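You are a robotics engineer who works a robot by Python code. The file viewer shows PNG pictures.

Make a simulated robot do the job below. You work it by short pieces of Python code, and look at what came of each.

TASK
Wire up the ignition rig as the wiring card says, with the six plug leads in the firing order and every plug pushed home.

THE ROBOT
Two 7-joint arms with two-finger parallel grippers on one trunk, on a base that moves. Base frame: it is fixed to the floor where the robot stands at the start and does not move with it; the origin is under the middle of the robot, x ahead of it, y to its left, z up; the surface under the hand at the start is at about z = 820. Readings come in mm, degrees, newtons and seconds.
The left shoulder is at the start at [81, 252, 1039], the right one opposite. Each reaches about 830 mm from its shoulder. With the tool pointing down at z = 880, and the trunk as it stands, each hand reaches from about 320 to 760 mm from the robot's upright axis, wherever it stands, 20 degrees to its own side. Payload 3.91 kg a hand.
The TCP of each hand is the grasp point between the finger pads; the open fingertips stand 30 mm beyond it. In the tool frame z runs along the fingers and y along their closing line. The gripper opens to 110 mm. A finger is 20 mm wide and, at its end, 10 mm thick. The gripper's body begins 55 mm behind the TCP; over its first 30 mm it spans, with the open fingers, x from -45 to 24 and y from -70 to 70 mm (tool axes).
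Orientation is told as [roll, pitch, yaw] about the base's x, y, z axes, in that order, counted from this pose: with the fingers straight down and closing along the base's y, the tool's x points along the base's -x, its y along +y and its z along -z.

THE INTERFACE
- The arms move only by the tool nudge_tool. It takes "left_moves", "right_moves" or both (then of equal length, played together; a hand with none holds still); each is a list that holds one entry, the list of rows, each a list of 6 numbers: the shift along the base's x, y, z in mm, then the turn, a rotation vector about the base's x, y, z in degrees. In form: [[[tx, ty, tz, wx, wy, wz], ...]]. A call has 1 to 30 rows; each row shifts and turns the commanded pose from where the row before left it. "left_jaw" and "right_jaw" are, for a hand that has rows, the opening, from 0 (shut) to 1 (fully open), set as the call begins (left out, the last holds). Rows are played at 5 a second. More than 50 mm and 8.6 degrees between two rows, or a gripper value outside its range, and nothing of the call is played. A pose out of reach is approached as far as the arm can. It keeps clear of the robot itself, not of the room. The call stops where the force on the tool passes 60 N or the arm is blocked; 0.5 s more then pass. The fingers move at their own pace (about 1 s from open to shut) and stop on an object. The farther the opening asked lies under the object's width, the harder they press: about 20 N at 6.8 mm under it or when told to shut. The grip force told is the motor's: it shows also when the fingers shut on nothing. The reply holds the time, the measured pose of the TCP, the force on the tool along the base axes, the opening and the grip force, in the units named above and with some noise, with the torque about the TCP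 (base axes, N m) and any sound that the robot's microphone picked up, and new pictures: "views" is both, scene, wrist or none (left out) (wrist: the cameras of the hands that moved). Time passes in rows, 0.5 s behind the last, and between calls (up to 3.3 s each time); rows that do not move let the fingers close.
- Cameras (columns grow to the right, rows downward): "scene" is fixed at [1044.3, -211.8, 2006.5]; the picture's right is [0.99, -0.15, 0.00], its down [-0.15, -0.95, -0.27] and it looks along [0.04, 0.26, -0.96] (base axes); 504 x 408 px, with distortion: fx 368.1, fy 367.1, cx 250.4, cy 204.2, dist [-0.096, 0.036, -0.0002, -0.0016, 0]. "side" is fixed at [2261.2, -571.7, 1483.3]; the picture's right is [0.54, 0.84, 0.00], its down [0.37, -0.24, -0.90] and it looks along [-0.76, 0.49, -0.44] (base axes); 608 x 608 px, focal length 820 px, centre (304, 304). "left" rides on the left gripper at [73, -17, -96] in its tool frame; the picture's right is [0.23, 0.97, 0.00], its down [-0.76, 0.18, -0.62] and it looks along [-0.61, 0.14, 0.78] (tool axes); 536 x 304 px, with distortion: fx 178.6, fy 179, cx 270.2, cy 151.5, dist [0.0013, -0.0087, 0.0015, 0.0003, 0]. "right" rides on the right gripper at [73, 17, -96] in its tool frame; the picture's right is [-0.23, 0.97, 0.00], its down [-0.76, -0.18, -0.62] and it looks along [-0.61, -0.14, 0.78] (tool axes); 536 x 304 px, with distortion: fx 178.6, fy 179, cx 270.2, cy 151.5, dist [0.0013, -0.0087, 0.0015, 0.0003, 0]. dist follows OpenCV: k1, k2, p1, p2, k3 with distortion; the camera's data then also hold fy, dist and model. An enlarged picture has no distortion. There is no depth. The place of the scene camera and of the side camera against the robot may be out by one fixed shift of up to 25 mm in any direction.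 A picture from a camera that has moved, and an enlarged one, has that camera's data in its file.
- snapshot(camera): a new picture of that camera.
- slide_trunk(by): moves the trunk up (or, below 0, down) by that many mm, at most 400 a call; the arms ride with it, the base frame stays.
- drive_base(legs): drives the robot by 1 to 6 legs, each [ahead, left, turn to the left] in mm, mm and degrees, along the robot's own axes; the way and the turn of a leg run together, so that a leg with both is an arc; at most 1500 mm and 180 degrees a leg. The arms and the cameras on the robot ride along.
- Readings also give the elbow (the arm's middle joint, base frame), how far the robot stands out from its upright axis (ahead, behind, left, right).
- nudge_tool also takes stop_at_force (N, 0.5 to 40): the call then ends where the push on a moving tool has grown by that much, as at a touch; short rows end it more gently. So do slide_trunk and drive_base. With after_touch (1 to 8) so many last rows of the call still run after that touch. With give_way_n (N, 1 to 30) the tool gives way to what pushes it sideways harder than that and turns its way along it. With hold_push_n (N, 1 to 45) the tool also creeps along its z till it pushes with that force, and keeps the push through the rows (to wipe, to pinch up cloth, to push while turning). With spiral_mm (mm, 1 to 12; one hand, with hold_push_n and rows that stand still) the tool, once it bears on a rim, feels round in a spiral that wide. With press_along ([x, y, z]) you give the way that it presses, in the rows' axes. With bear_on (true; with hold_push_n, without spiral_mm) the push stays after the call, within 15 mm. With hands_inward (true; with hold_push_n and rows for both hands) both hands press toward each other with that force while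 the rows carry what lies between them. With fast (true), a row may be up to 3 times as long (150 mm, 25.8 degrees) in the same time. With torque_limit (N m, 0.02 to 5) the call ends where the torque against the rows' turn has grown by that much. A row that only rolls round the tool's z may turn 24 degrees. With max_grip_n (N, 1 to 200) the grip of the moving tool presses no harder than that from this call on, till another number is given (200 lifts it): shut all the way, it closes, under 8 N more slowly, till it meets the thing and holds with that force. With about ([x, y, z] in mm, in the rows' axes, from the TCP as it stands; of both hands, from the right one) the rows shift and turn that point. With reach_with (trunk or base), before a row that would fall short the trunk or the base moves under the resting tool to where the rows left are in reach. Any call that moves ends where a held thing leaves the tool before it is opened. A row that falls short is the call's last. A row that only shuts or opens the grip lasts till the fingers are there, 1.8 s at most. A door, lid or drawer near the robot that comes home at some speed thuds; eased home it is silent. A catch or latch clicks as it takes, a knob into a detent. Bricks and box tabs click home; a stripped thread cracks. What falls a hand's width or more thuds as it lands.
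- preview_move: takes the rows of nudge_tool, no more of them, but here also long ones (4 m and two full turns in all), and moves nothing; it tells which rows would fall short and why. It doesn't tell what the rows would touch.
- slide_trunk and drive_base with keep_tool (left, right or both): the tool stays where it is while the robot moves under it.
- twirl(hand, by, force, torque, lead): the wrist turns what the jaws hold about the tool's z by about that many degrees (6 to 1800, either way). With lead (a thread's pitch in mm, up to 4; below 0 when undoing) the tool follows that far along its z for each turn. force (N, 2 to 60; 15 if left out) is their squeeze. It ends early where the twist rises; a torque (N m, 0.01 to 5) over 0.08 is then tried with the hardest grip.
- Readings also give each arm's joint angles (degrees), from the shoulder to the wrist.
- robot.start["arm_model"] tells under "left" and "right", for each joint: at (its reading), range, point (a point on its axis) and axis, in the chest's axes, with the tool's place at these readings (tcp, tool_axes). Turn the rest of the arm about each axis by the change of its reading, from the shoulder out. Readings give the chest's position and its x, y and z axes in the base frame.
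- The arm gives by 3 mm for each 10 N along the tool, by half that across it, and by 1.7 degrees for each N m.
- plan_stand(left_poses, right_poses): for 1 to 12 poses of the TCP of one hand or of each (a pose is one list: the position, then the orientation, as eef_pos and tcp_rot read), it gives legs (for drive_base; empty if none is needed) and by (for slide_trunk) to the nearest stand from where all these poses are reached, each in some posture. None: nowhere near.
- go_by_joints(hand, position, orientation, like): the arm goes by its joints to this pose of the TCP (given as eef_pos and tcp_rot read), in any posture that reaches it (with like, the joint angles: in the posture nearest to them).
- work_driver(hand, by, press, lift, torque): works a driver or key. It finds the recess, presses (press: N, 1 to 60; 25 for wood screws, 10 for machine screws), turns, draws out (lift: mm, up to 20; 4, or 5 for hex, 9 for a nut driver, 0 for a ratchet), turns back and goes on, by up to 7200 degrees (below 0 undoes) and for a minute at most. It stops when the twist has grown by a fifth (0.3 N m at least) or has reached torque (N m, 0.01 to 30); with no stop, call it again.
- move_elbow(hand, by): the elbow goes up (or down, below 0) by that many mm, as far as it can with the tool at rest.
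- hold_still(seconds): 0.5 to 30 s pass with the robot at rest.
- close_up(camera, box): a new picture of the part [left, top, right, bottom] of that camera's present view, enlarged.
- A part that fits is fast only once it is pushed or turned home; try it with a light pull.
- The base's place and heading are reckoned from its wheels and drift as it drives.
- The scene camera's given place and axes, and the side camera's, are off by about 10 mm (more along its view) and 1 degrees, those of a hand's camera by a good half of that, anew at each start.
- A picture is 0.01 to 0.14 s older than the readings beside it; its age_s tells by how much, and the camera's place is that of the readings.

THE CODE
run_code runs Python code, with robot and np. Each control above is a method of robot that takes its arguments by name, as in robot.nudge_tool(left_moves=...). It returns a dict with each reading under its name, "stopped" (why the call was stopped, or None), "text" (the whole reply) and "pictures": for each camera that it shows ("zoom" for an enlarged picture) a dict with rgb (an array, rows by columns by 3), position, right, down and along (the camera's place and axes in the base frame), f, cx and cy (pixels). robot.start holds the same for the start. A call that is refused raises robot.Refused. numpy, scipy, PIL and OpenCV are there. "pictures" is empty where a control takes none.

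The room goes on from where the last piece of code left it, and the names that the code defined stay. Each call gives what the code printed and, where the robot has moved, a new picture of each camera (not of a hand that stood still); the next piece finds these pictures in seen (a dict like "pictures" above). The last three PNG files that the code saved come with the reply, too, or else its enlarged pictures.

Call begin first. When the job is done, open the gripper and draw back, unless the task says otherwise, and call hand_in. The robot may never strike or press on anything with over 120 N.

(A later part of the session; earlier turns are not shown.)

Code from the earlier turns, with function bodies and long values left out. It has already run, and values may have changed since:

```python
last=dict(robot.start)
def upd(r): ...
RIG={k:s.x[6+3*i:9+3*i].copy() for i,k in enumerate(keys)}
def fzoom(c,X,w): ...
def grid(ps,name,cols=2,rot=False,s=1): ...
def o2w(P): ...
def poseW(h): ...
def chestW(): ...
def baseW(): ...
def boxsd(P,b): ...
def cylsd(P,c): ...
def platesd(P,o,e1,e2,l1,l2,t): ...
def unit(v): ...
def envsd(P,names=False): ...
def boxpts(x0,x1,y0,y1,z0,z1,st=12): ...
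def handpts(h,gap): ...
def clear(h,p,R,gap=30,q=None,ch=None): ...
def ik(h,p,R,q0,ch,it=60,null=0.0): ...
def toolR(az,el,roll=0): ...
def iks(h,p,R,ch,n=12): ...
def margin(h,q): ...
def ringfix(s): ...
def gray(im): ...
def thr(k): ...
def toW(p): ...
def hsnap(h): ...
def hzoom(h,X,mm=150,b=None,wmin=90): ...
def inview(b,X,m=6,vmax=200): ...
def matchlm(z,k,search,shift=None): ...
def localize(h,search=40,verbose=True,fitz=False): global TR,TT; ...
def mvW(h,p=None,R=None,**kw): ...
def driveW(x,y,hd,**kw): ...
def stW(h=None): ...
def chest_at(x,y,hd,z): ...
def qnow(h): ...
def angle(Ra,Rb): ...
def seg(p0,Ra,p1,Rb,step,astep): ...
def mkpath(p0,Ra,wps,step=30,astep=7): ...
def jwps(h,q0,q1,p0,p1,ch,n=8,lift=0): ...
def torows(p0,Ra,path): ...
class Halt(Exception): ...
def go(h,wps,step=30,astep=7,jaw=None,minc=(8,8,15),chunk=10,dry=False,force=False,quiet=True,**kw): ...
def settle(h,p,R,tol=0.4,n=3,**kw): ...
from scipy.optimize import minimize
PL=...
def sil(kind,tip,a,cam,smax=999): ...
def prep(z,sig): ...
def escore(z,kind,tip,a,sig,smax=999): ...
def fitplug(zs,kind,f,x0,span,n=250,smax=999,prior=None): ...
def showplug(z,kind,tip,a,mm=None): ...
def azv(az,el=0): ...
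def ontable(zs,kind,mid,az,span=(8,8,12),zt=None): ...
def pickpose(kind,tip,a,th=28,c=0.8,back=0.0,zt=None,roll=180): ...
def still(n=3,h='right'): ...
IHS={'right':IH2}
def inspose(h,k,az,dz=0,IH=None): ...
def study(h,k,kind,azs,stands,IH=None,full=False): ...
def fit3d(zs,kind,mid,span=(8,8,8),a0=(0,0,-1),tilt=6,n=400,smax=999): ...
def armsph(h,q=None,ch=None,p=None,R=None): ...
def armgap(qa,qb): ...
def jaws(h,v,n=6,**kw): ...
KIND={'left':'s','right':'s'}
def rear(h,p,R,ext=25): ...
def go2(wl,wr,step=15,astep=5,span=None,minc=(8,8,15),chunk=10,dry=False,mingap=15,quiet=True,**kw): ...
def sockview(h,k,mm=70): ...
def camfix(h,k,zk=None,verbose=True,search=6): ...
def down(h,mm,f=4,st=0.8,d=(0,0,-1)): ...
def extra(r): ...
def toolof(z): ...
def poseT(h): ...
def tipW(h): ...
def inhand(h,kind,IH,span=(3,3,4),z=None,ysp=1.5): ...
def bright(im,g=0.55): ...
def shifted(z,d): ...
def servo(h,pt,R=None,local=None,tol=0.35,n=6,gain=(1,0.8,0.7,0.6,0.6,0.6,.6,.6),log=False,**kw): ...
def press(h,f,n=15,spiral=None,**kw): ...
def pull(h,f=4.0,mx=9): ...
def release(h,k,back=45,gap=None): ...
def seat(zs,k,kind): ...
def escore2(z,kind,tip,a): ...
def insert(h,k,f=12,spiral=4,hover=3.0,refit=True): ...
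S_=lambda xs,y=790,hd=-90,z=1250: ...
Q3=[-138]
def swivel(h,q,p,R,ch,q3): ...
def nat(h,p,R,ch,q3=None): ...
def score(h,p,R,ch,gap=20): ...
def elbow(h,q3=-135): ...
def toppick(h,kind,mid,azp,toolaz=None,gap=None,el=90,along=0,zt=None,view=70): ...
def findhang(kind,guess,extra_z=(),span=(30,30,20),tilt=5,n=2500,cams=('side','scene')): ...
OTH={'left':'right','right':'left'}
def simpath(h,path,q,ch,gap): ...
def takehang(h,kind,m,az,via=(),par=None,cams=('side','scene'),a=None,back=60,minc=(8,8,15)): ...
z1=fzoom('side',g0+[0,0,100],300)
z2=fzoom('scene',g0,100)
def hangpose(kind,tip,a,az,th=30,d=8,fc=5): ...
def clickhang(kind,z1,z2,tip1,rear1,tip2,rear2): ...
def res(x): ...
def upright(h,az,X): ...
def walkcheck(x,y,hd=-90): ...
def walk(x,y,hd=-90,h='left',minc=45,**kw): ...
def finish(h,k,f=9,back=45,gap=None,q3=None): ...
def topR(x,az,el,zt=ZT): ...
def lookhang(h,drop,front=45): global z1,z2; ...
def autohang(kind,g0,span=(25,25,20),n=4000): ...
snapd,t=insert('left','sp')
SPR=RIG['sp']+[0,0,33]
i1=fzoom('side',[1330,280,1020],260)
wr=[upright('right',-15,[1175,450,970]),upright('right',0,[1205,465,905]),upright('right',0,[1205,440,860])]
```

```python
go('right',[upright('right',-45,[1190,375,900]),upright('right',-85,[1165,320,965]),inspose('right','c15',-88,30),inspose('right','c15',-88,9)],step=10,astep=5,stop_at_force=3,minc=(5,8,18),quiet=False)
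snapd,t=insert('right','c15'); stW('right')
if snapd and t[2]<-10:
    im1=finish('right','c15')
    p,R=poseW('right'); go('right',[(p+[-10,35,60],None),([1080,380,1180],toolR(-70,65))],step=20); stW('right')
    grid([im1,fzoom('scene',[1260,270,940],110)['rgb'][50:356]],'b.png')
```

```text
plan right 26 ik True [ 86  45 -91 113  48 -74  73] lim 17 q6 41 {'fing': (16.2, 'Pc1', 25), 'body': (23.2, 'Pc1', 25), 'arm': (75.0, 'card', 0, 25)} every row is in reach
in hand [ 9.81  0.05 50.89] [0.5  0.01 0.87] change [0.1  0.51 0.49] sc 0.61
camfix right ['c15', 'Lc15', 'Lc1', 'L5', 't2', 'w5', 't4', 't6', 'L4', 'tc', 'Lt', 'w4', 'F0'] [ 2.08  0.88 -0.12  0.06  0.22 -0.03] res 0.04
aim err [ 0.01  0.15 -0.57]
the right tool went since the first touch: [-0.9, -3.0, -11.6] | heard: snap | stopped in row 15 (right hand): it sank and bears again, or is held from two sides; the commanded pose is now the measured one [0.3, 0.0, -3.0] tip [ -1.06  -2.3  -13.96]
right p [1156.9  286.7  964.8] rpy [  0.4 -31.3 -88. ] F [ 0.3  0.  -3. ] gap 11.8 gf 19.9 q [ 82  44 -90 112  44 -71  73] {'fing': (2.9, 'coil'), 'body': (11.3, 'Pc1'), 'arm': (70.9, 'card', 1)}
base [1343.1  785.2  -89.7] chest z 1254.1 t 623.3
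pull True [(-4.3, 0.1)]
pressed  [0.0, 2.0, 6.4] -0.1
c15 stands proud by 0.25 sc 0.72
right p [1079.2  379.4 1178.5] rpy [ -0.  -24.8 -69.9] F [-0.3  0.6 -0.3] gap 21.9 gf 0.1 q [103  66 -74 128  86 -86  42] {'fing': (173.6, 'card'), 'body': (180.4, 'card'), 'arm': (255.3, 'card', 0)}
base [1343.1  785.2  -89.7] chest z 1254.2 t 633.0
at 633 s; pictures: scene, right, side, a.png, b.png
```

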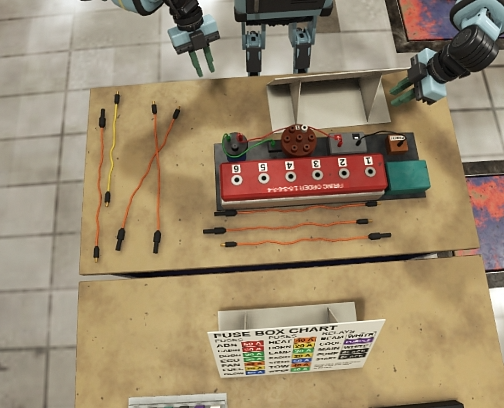

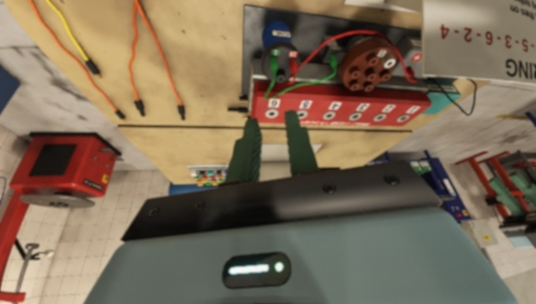

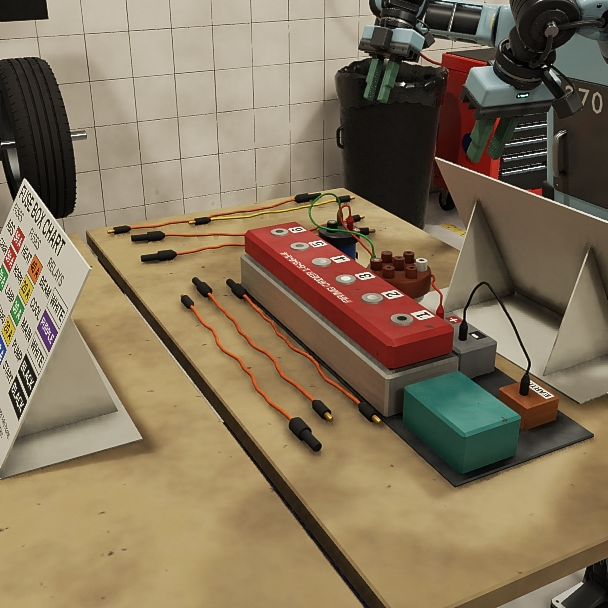

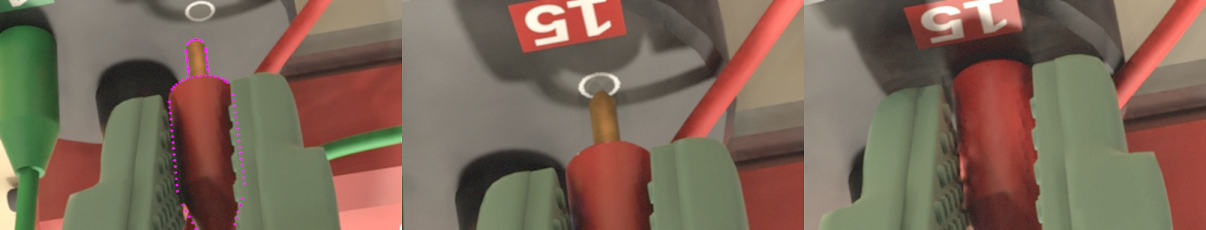

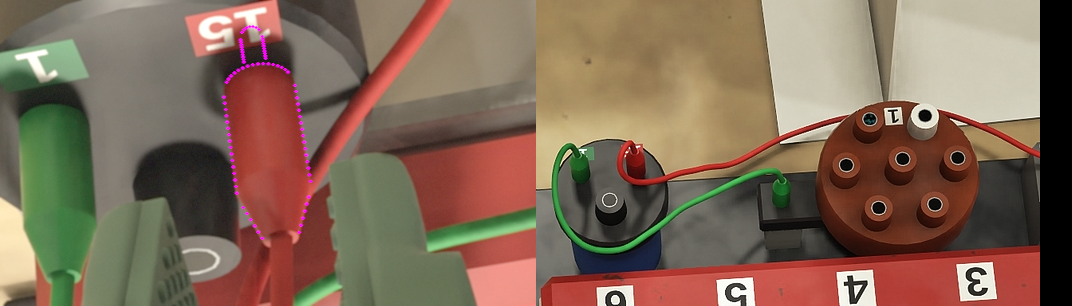

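```python
import pickle
go('left',[([1520,290,1270],toolR(-130,60))]); go('right',[([1050,330,1250],toolR(-50,60))])
walk(930,800)
zs=fzoom('scene',[862,465,828],84); x,sc,tip,a=ontable([zs],'h',[860,466],95); print(x,sc)
go('right',[([620,330,1200],toolR(-40,60))])
go('left',[([900,440,1100],toolR(-88,80))])
toppick('left','h',x[:2],x[2],toolaz=-90); stW('left')
```

```text
walk 4.5s (164.4, 'card', 'left', 'fing') located [928.1 798.  -89.5]
[860.73 465.8   94.84] 0.8197019628349018
plug [861.39 467.07  95.18] sc 0.74
gap 15.5
left p [860.8 466.6 851.5] rpy [ -0.1  -0.1 -85. ] F [ 0.  -1.   0.5] gap 15.5 gf 20.4 q [  96   -7 -124   90   86  -56  104] {'fing': (2.0, 'table'), 'body': (23.9, 'table'), 'arm': (119.0, 'table', 0)}
base [928.  797.9 -89.5] chest z 1254.0 t 653.7
at 654 s; pictures: scene, right, left, side, a.png
```

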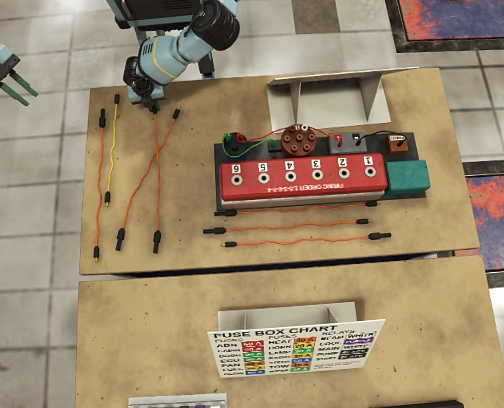

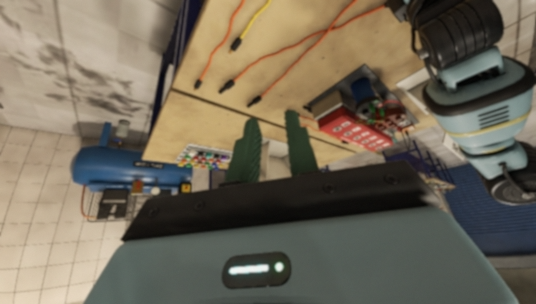

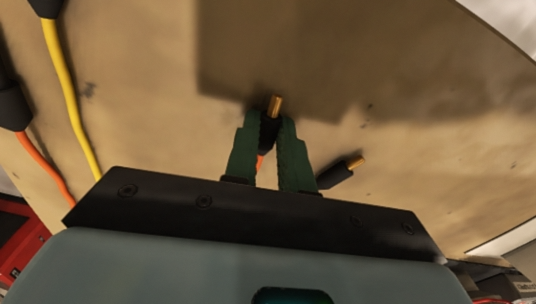

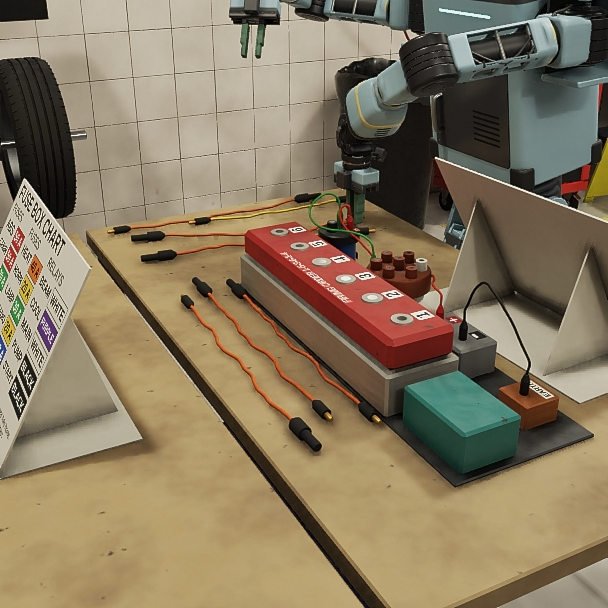

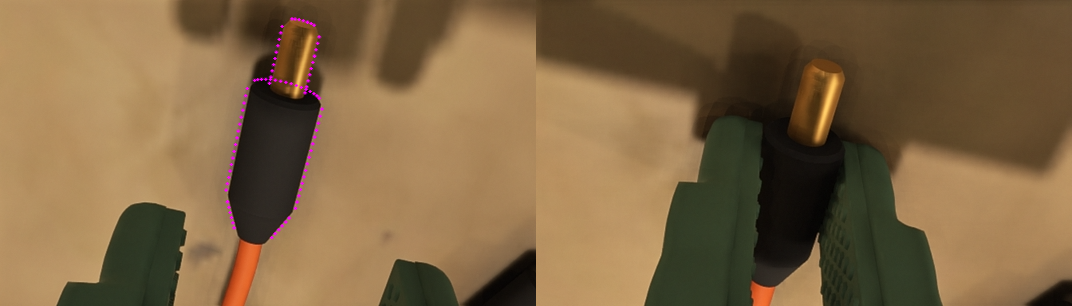

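```python
PL['h'].update(rb=8.5,rp=4.0,lp=15.2,lb=27.5,rc=4.0)
go('left',[([862,440,930],None),([862,330,1100],toolR(-95,80)),([880,260,1270],toolR(-125,68)),([960,260,1400],toolR(-160,58))],step=18,minc=(0,5,15),quiet=False); upd(robot.hold_still(seconds=8)); stW('left')
g0=lookhang('left',420,35)
```

```text
plan left 37 ik True [128  14 -80  55 116 -88 -20] lim 17 q6 57 {'fing': (17.7, 'table', 0), 'body': (39.6, 'table', 0), 'arm': (134.7, 'table', 0, 0)} every row is in reach
left p [ 959.7  261.5 1399.4] rpy [  -0.3  -32.  -159.9] F [-0.3  0.9 -0.5] gap 15.5 gf 20.0 q [126  14 -78  55 115 -89 -20] {'fing': (434.6, 'Pc1'), 'body': (383.3, 'card'), 'arm': (287.1, 'card', 8)}
base [928.  797.9 -89.5] chest z 1255.3 t 671.6
[896.36 237.56 971.92]
at 672 s; pictures: scene, left, side, a.png
```

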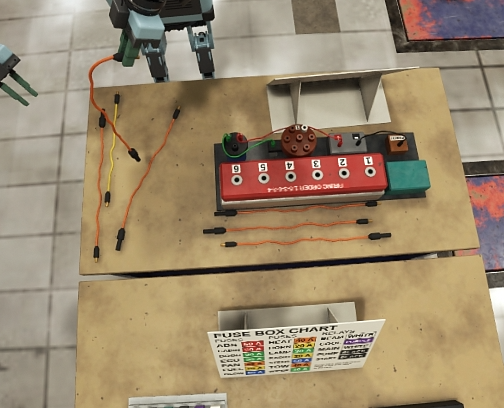

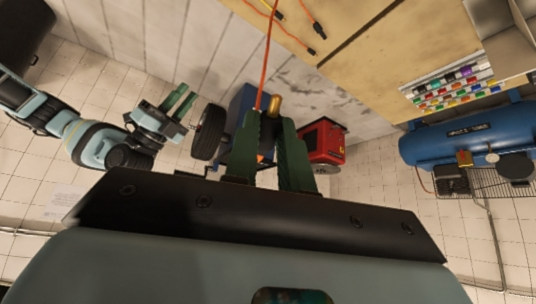

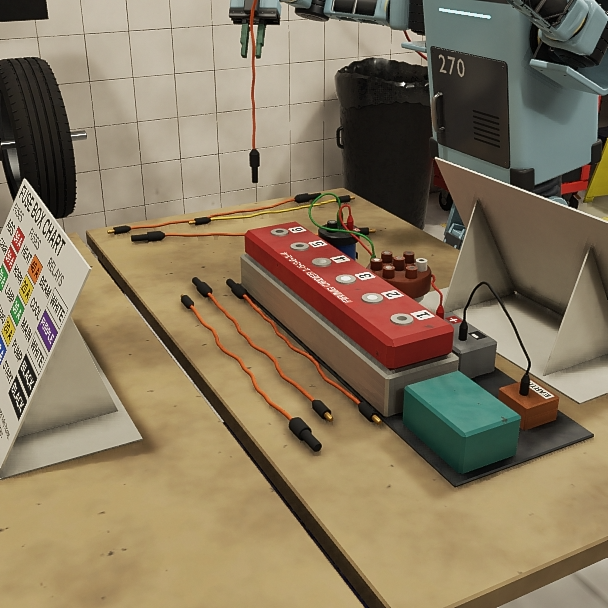

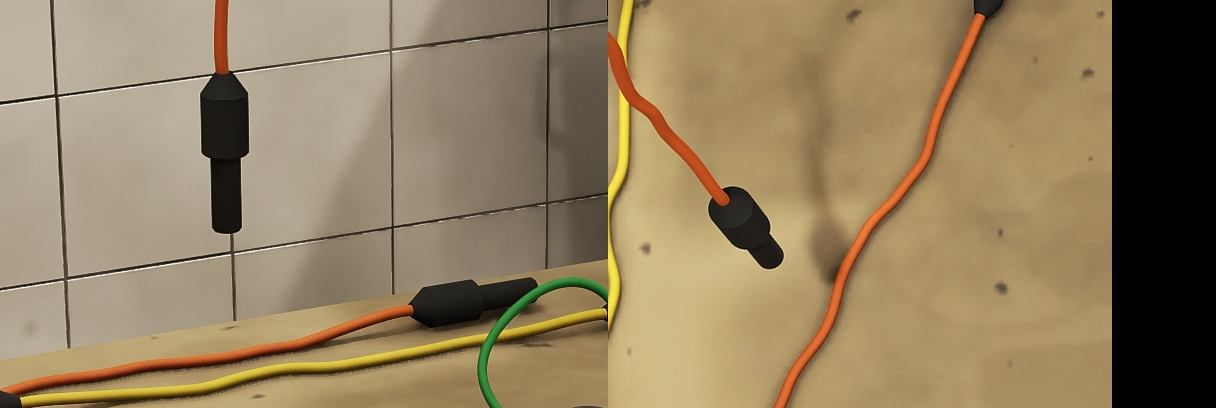

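```python
m,t,a,ims=clickhang('b',z1,z2,(227,232+100),(223,72+100),(772-608,260),(727-608,200))
def tune(kind,zs,m,a):
    g=PL[kind]; ks=['rp','lp','rb','lb','lc']; x0=np.r_[[g[k] for k in ks],m]
    def c(x):
        g.update(dict(zip(ks,map(float,x[:5])))); tip=x[5:]+a*(g['lp']+g['lb']/2); return -np.mean([escore(z,kind,tip,a,1.0) for z in zs])
    s=minimize(c,x0,method='Nelder-Mead',options=dict(initial_simplex=np.vstack([x0,x0+np.eye(8)*0.5]),maxfev=1200)); c(s.x); print(g,-s.fun)
tune('b',[fzoom('side',m,102),fzoom('scene',m,84)],m,a)
takehang('right','b',m,-20,a=a); stW('right')
```

```text
hang [842.34 224.51 997.4 ] [ 0.01 -0.02 -1.  ] sc 0.87 len 75.5
{'rp': 6.829245978198126, 'lp': 36.45250298897032, 'rb': 10.999454209659131, 'lb': 27.777949633557263, 'lc': 9.98159056029624, 'rc': 4.3} 0.8720490558294094
hang [842.18 223.96 997.67] [-0.  0. -1.] sc 0.62
  offset in fingers [ 0.29 -2.11 -0.2 ] sc 0.64
  offset in fingers [0.51 1.34 1.57] sc 0.64
gap 20.3 in hand (array([23.68, -0.52, 71.68]), array([ 0.51, -0.01,  0.86])) sc 0.62
right p [ 831.6  228.9 1020.7] rpy [  0.2 -31.1 -20.1] F [-0.8  0.1 -1.6] gap 20.3 gf 19.8 q [ 85  30 -78  79  90 -63 -26] {'fing': (170.3, 'table'), 'body': (188.1, 'table'), 'arm': (270.2, 'table', 0)}
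base [928.  797.9 -89.5] chest z 1255.2 t 682.1
at 682 s; pictures: scene, right, side, a.png
```

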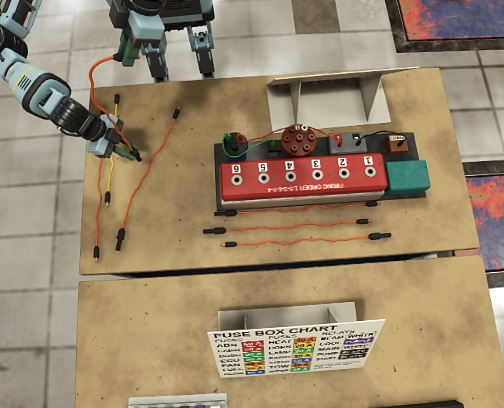

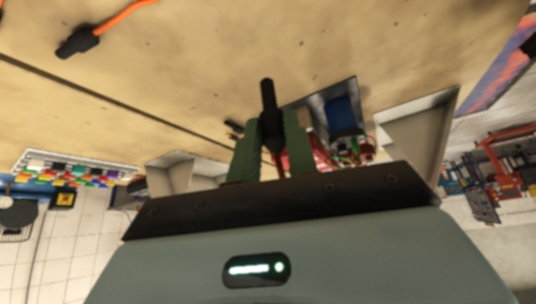

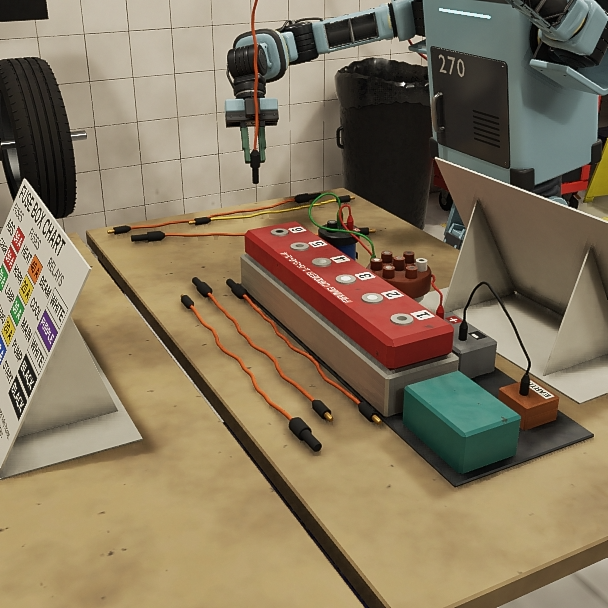

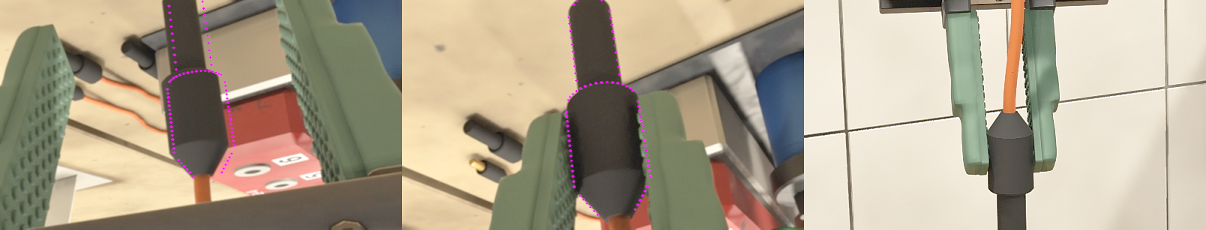

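```python
def swap(top,xc,y=248,zt=1390,zl=1060,span=385,azb=None):
    """'top' holds the first-picked plug up high and comes down; the other goes up"""
    s=1 if top=='left' else -1; low=OTH[top]; azt=-170 if top=='left' else -10; azl=-8 if top=='left' else -172
    half=span*0.42; zm=(zt+zl)/2
    wt=[([xc+s*half*0.8,y,zm+80],toolR(azt,58)),([xc+s*half,y,zm],toolR(azt,55)),([xc+s*half*0.8,y,zl+70],toolR(azt,50)),([xc+s*60,y,zl],toolR(azt,45))]
    wo=[([xc-s*half*0.8,y,zm-80],toolR(azl,62)),([xc-s*half,y,zm],toolR(azl,65)),([xc-s*half*0.8,y,zt-80],toolR(azl,65)),([xc-s*70,y,zt],toolR(azl,63))]
    W={top:wt,low:wo}
    go2(W['left'][:2],W['right'][:2],span=span,step=22); elbow(top,-110)
    go2(W['left'][2:],W['right'][2:],span=span,step=22)
    jaws(top,0.5,n=4)
    p,R=poseW(top); go(top,[(p+[s*75,15,55],toolR(azt+s*8,55))],step=20); upd(robot.hold_still(seconds=8))
swap('left',900); stW()
g0=lookhang('right',380,60)
```

```text
left p [1035.7  262.3 1111.9] rpy [  -0.5  -35.4 -161.9] F [-0.3  0.  -0.1] gap 55.3 gf 0.0 q [ 123   34 -121   91  131  -42  -36] {'fing': (146.2, 'Pc1'), 'body': (118.7, 'card'), 'arm': (151.4, 'card', 2)}
right p [ 830.8  250.8 1390.7] rpy [  0.3 -27.   -8.1] F [-0.4 -0.8 -0.6] gap 20.3 gf 19.8 q [ 123   15  -69   47  109 -104  -38] {'fing': (479.8, 'Pc1'), 'body': (501.1, 'Pc1'), 'arm': (428.2, 'table', 10)}
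base [928.  797.9 -89.5] chest z 1253.1 t 701.0
[ 905.99  240.97 1010.16]
at 701 s; pictures: scene, right, left, side, a.png
```

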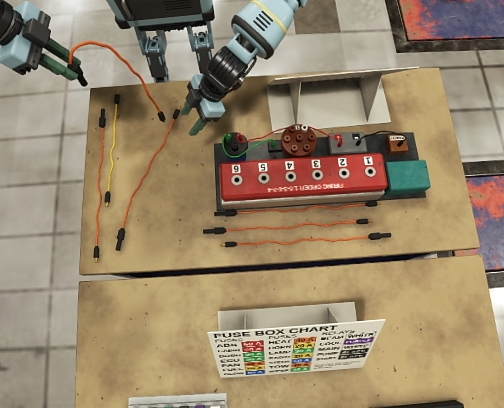

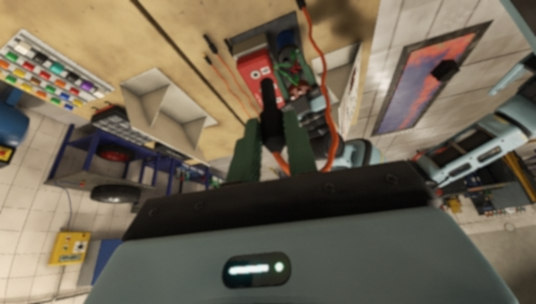

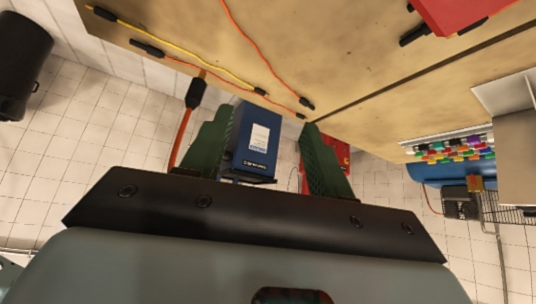

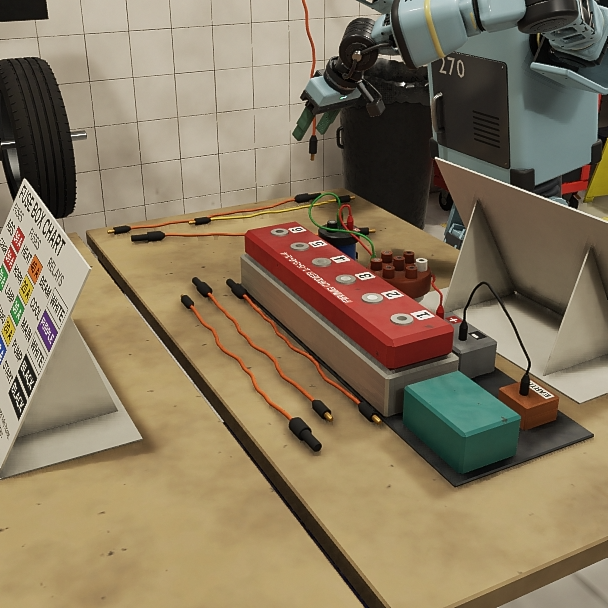

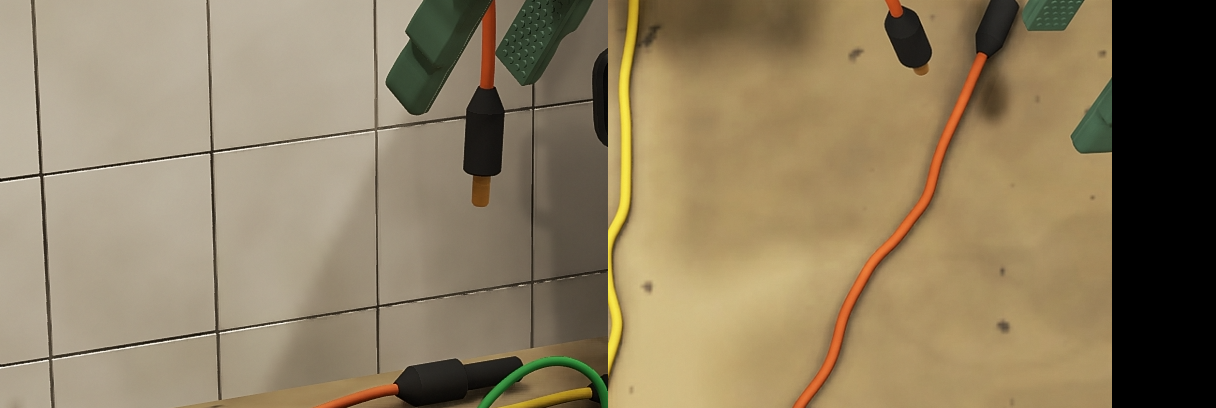

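```python
m,t,a,ims=clickhang('h',z1,z2,(481,206+100),(487,88+100),(923-608,72),(898-608,13))
tune('h',[fzoom('side',m,102),fzoom('scene',m,84)],m,a)
takehang('left','h',m,-160,a=a,par=(29,8,6),via=[([1060,330,1110],None)]); stW('left')
```

```text
hang [ 935.32  315.47 1035.65] [-0.01 -0.07 -1.  ] sc 0.90 len 53.1
{'rp': 3.7398659709252855, 'lp': 15.029229942965664, 'rb': 8.481568566950926, 'lb': 28.18733360344134, 'lc': 10.45022069227036, 'rc': 4.0} 0.923983264131546
hang [ 935.54  315.21 1036.19] [-0.01 -0.06 -1.  ] sc 0.89
  offset in fingers [-1.61  0.11  0.45] sc 0.85
gap 15.6 in hand (array([ 9.43,  0.44, 52.89]), array([ 0.48, -0.  ,  0.87])) sc 0.74
left p [ 951.9  319.8 1056.7] rpy [  -0.1  -29.  -160. ] F [ 0.1 -0.1  0.2] gap 15.6 gf 20.3 q [ 119   23 -121   99  108  -37   -4] {'fing': (173.4, 'Pc1'), 'body': (148.7, 'Pc1'), 'arm': (163.8, 'card', 3)}
base [928.  797.9 -89.5] chest z 1254.7 t 708.3
at 708 s; pictures: scene, left, side, a.png
```

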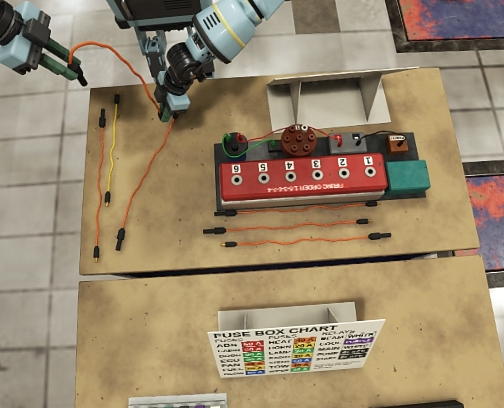

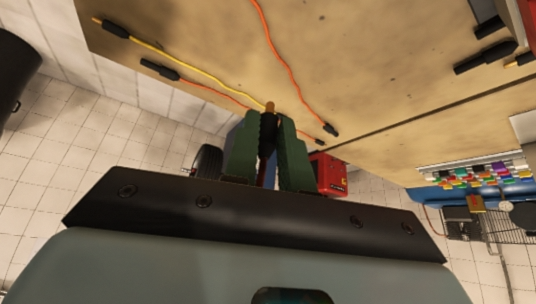

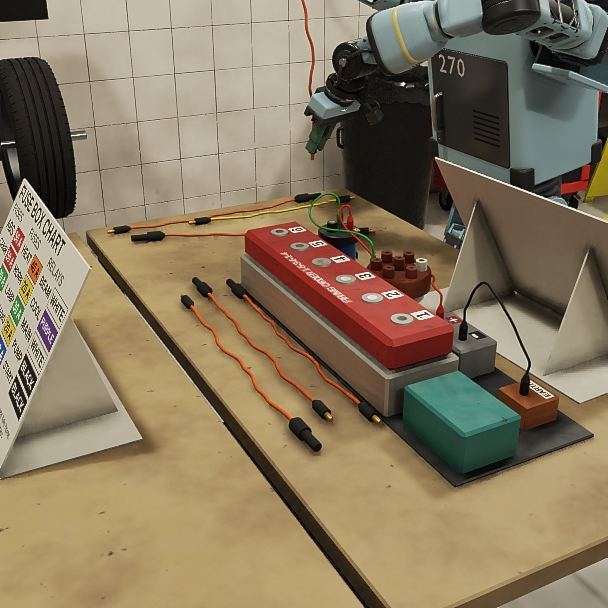

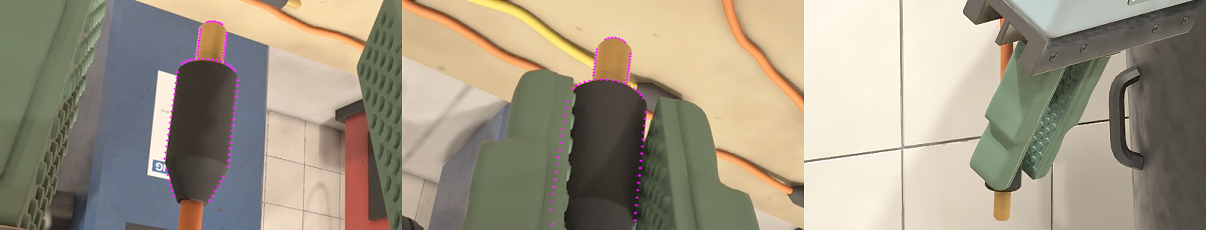

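```python
go2([upright('left',-178,[1070,235,1140])],[upright('right',-25,[850,230,1130])],span=385,step=22)
elbow('left',-130); Q3[0]=-125
study('left','t6','h',[-170,-180,-195],S_([1130,1200],775)+S_([1130,1200],775,z=1200))
Q3[0]=-100
study('right','w6','b',[-60,-40,-20,0],S_([1130,1200],775)+S_([1130,1200],775,z=1200))
grid([fzoom('side',[960,235,1200],300)['rgb'][:408]],'a.png')
```

```text
left t6 (1130, 775, -90, 1250) -170:52/f4tc/b19tc -180:58/f2tc/b19tc -195:66/f4tc/b20tc
left t6 (1200, 775, -90, 1250) -170:56 -180:63 -195:70
left t6 (1130, 775, -90, 1200) -170:47 -180:52 -195:62
left t6 (1200, 775, -90, 1200) -170:54 -180:60 -195:70
right w6 (1130, 775, -90, 1250) -60:109/f8red/b26red -40:109/f8red/b26red -20:79/f8red/b26red 0:-99/f8red/b26red
right w6 (1200, 775, -90, 1250) -60:109 -40:109 -20:102 0:18
right w6 (1130, 775, -90, 1200) -60:109 -40:109 -20:111 0:81
right w6 (1200, 775, -90, 1200) -60:109 -40:109 -20:111 0:102
at 712 s; pictures: scene, right, left, side, a.png
```

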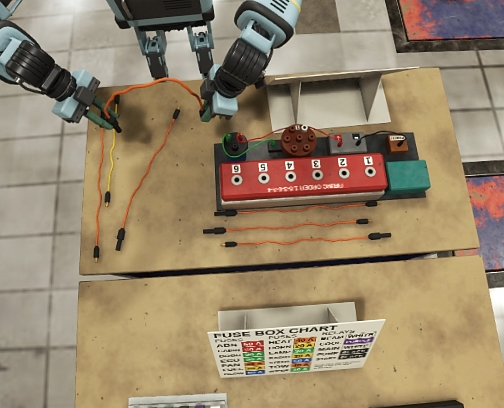

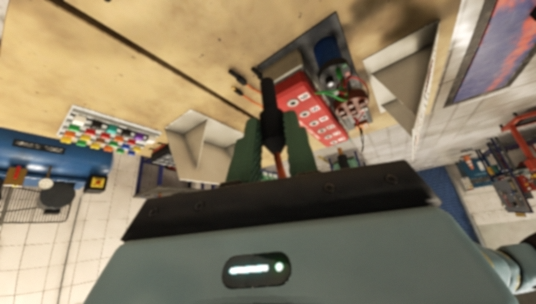

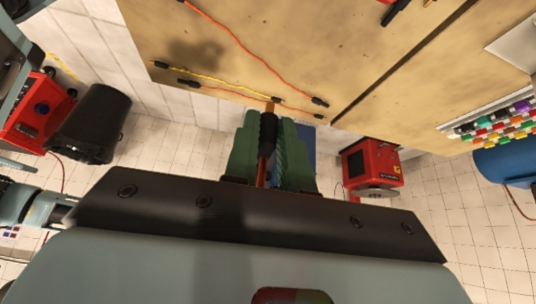

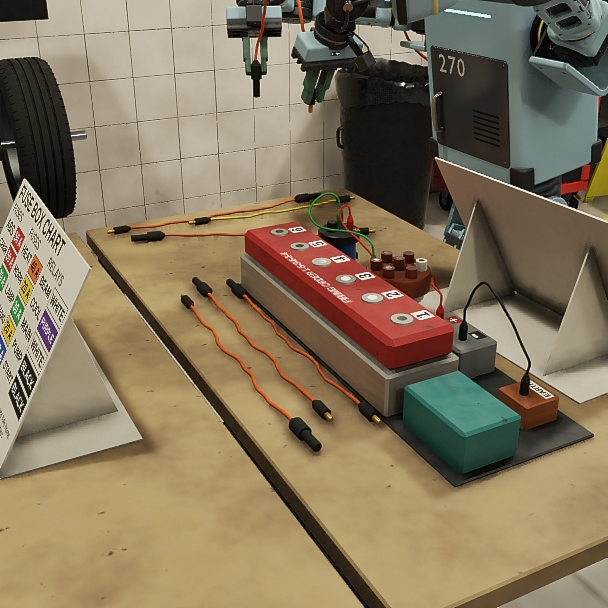

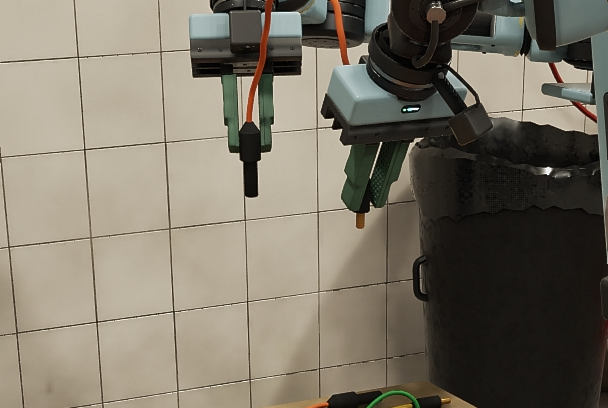

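```python
walk(1210,780)
go2([inspose('left','t6',-190,120)],[upright('right',-20,[1110,150,1060])],span=340,step=20)
elbow('left',-130)
go2([inspose('left','t6',-190,10)],[upright('right',-20,[1120,140,1000])],span=340,step=12,chunk=5,minc=(4,8,18))
snapd,t=insert('left','t6',f=15); stW('left')
```

```text
walk 2.9s (147.5, 'card', 'left', 'fing') located [1213.9  778.4  -89.7]
in hand [ 9.82  0.37 52.16] [ 0.49 -0.01  0.87] change [ 0.38 -0.07 -0.73] sc 0.65
camfix left ['t6', 't3', 't2', 'tc', 'L4', 't4', 't5', 't1', 'L3', 'w4', 'w3', 'F1', 'F2', 'w5'] [-0.61  0.28  0.3   0.    0.04 -0.1 ] res 0.02
aim err [-0.08 -0.73  1.49]
the left tool went since the first touch: [0.5, -0.4, -5.3] | stopped in row 14 (left hand): it sank and bears again, or is held from two sides; the commanded pose is now the measured one [0.6, 1.2, -0.1] tip [ -0.88   0.21 -11.13]
left p [1335.7  223.1  978.6] rpy [  0.3 -30.3 169.5] F [ 0.6  1.2 -0.1] gap 15.6 gf 19.8 q [ 100   24 -114   63  134  -59  -79] {'fing': (6.9, 't6'), 'body': (21.2, 'tc'), 'arm': (57.0, 'card', 3)}
base [1213.4  778.3  -89.7] chest z 1255.2 t 725.4
at 725 s; pictures: scene, right, left, side, a.png
```

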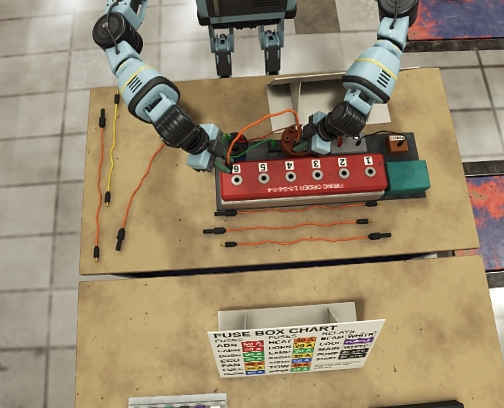

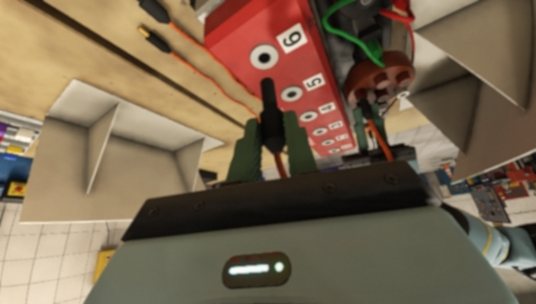

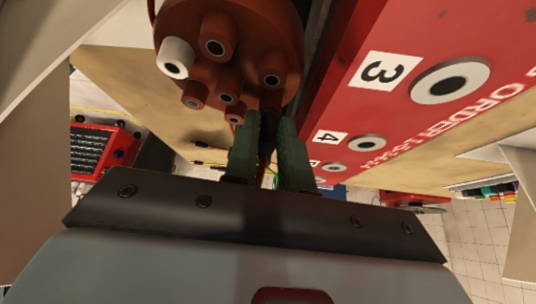

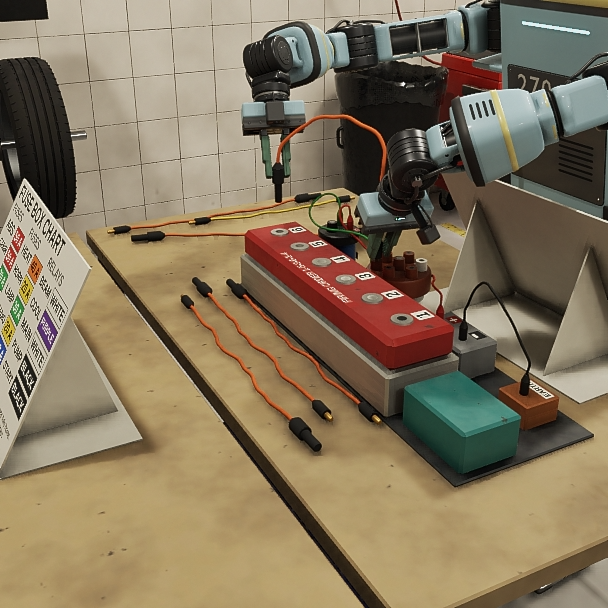

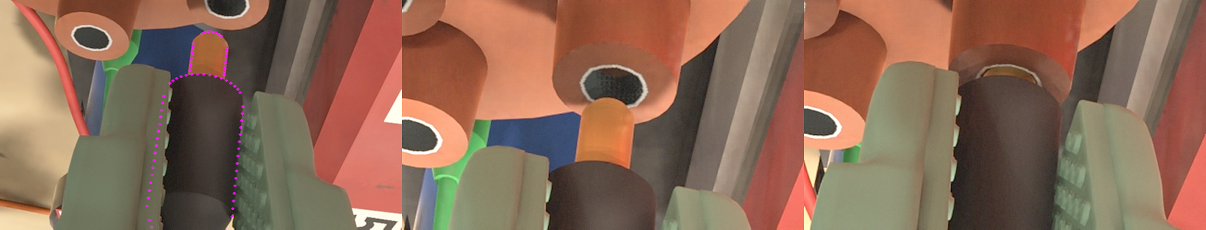

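```python
h='left'
r=press(h,22,n=8); t=tipW(h)-XS; print(extra(r),r[h+'_force'],'tip',t)
IHn,sc,im=inhand(h,'h',IHS[h]); print(IHn,IHS[h])
grid([bright(hzoom(h,XS+[0,0,6],60,wmin=60)),fzoom('side',XS+[0,0,20],70)['rgb'][150:456,36:572]],'a.png')
```

```text
[2.2, 4.8, 17.9] tip [ -0.68  -0.09 -15.09]
(array([11.1 ,  1.96, 53.5 ]), array([ 0.49, -0.  ,  0.87])) (array([ 9.6 ,  0.43, 52.69]), array([ 0.48, -0.  ,  0.87]))
at 727 s; pictures: scene, left, side, a.png
```

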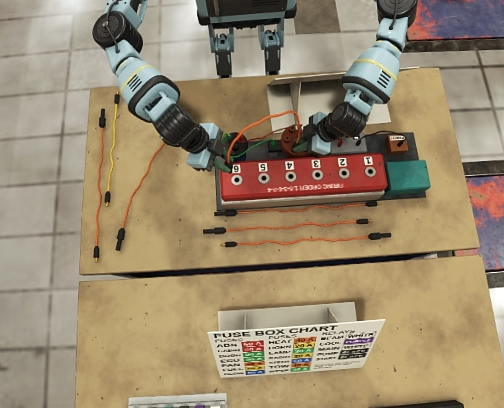

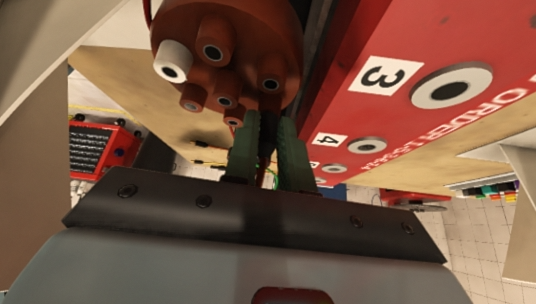

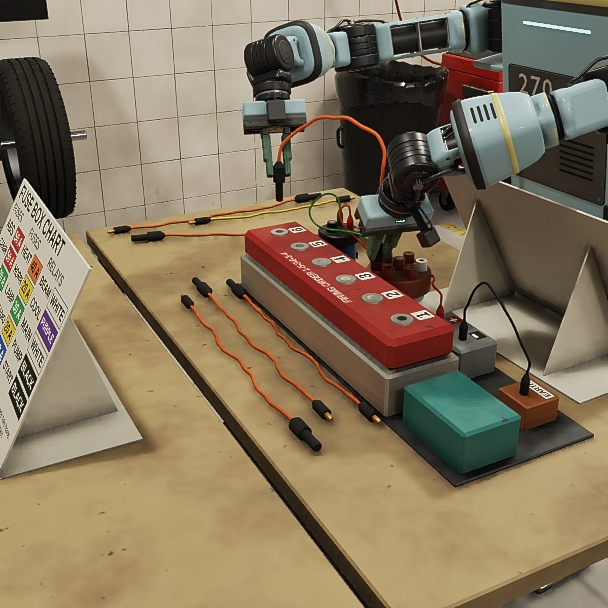

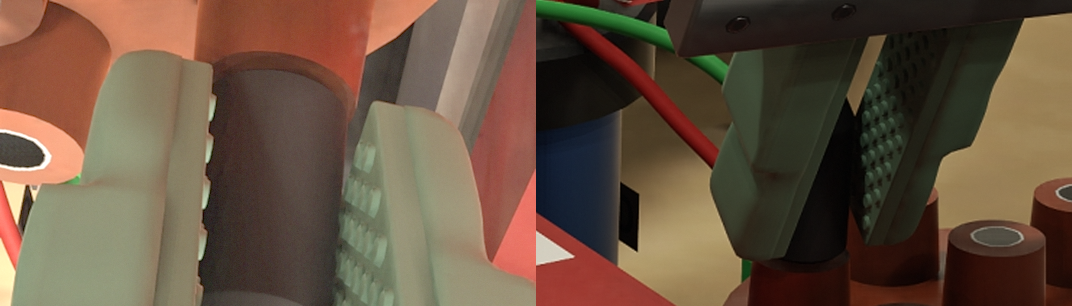

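```python
print([l for l in r['text'].split('\n') if 'heard' in l or 'sound' in l])
r=press(h,22,n=10); t=tipW(h)-XS; print(extra(r),r[h+'_force'],'tip',t)
def pull(h,f=4.0,mx=16):
    z0=poseT(h)[0][2]; out=[]; ok=False; fz=last[h+'_force'][2]
    for i in range(mx):
        r=upd(robot.nudge_tool(**{h+'_moves':[[[0,0,0.9 if fz<6 else 2.0,0,0,0]]+[[0.]*6]*3]})); fz=r[h+'_force'][2]; dz=poseT(h)[0][2]-z0; out.append((round(fz,1),round(float(dz),1)))
        if 'heard' in r['text']: print(extra(r))
        if fz<-f: ok=True; break
        if dz>4: break
    print('pull',ok,out); return ok
pull(h,5); print(tipW(h)-XS)
grid([bright(hzoom(h,XS+[0,0,6],60,wmin=60))],'a.png')
```

```text
[]
heard: snap [2.8, 4.5, 21.6] tip [ -0.64  -0.78 -16.6 ]
pull True [(17.6, -0.9), (13.7, -0.9), (12.3, 0.2), (7.8, -0.3), (1.8, 0.5), (3.6, 1.7), (1.3, 1.6), (-0.4, 1.7), (-2.2, 0.7), (-5.6, 0.4)]
[ -0.75  -0.52 -16.45]
at 738 s; pictures: scene, side, a.png
```

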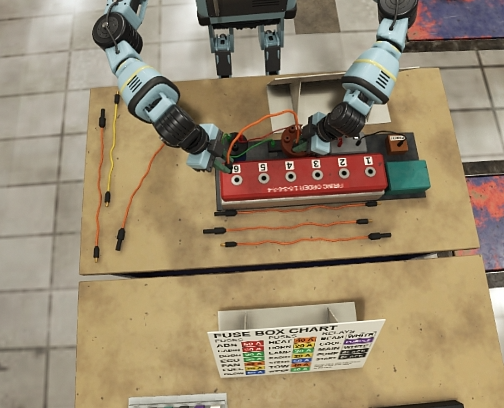

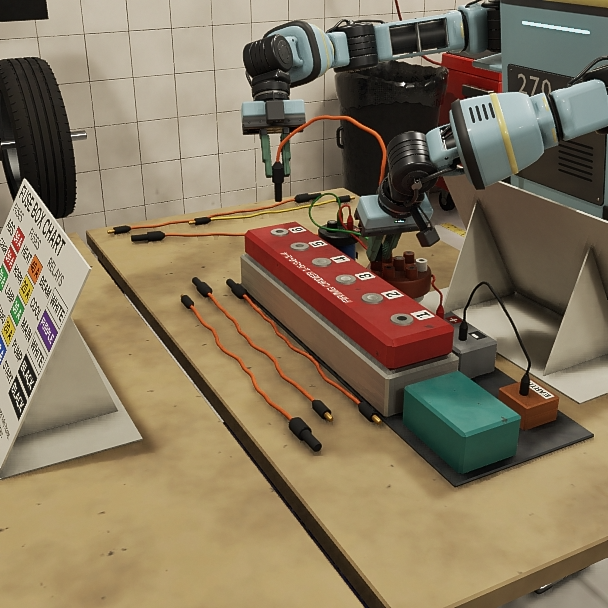

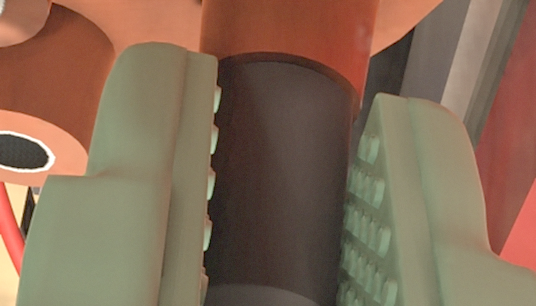

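```python
def letgo(h,k,back=45,gap=None,f=10):
    r=press(h,f,n=6)
    upd(robot.nudge_tool(**{h+'_moves':[[[0,0,1.2,0,0,0]]*2]}))
    release(h,k,back,gap)
    Xs,_=camfix(h,k,verbose=False); kind=KIND[h]
    d,sc,ims=seat([shifted(hzoom(h,Xs+[0,0,15],100),RIG[k]-Xs)],k,kind); print(k,'stands proud by',d,'sc %.2f'%sc)
    return bright(ims[0])
def pushhome(h,k,f,tries=3):
    for i in range(tries):
        r=press(h,f,n=12); t=tipW(h)-XS; print('push',f,extra(r),r[h+'_force'],'tip',t)
        if 'snap' in r['text'] or 'click' in r['text']: return True
        if t[2]<-PL[KIND[h]]['lp']-4: break
    return False
im1=letgo('left','t6')
p,R=poseW('left'); go('left',[(p+[50,0,50],None),([1520,240,1200],toolR(-170,60))],step=20,stop_at_force=4)
go('right',[inspose('right','w6',-20,10)],step=12)
snapd,t=insert('right','w6',f=24); stW('right')
grid([im1],'b.png')
```

```text
t6 stands proud by -1.25 sc 0.55
in hand [23.29 -0.21 72.41] [ 0.51 -0.    0.86] change [-0.4   0.31  0.73] sc 0.64
camfix right ['w6', 'L6', 'L5', 'w4', 'L4', 't2', 'tc', 'w3', 'L3', 't4'] [-3.13 -1.8  -0.17 -0.08  0.13 -0.09] res 0.02
aim err [ 0.05  0.75 -1.58]
the right tool went since the first touch: [-4.0, -3.8, -1.4] [1.7, -2.6, 7.7] tip [-4.48 -3.37 -1.9 ]
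right p [1114.2  134.5 1018.6] rpy [  0.2 -31.5 -19.9] F [ 1.7 -2.6  7.7] gap 20.3 gf 20.1 q [ 85  17 -72  48  92 -68 -45] {'fing': (40.7, 'red'), 'body': (58.4, 'red'), 'arm': (143.0, 'red', 0)}
base [1213.4  778.3  -89.7] chest z 1257.3 t 775.8
at 776 s; pictures: scene, right, left, side, a.png, b.png
```

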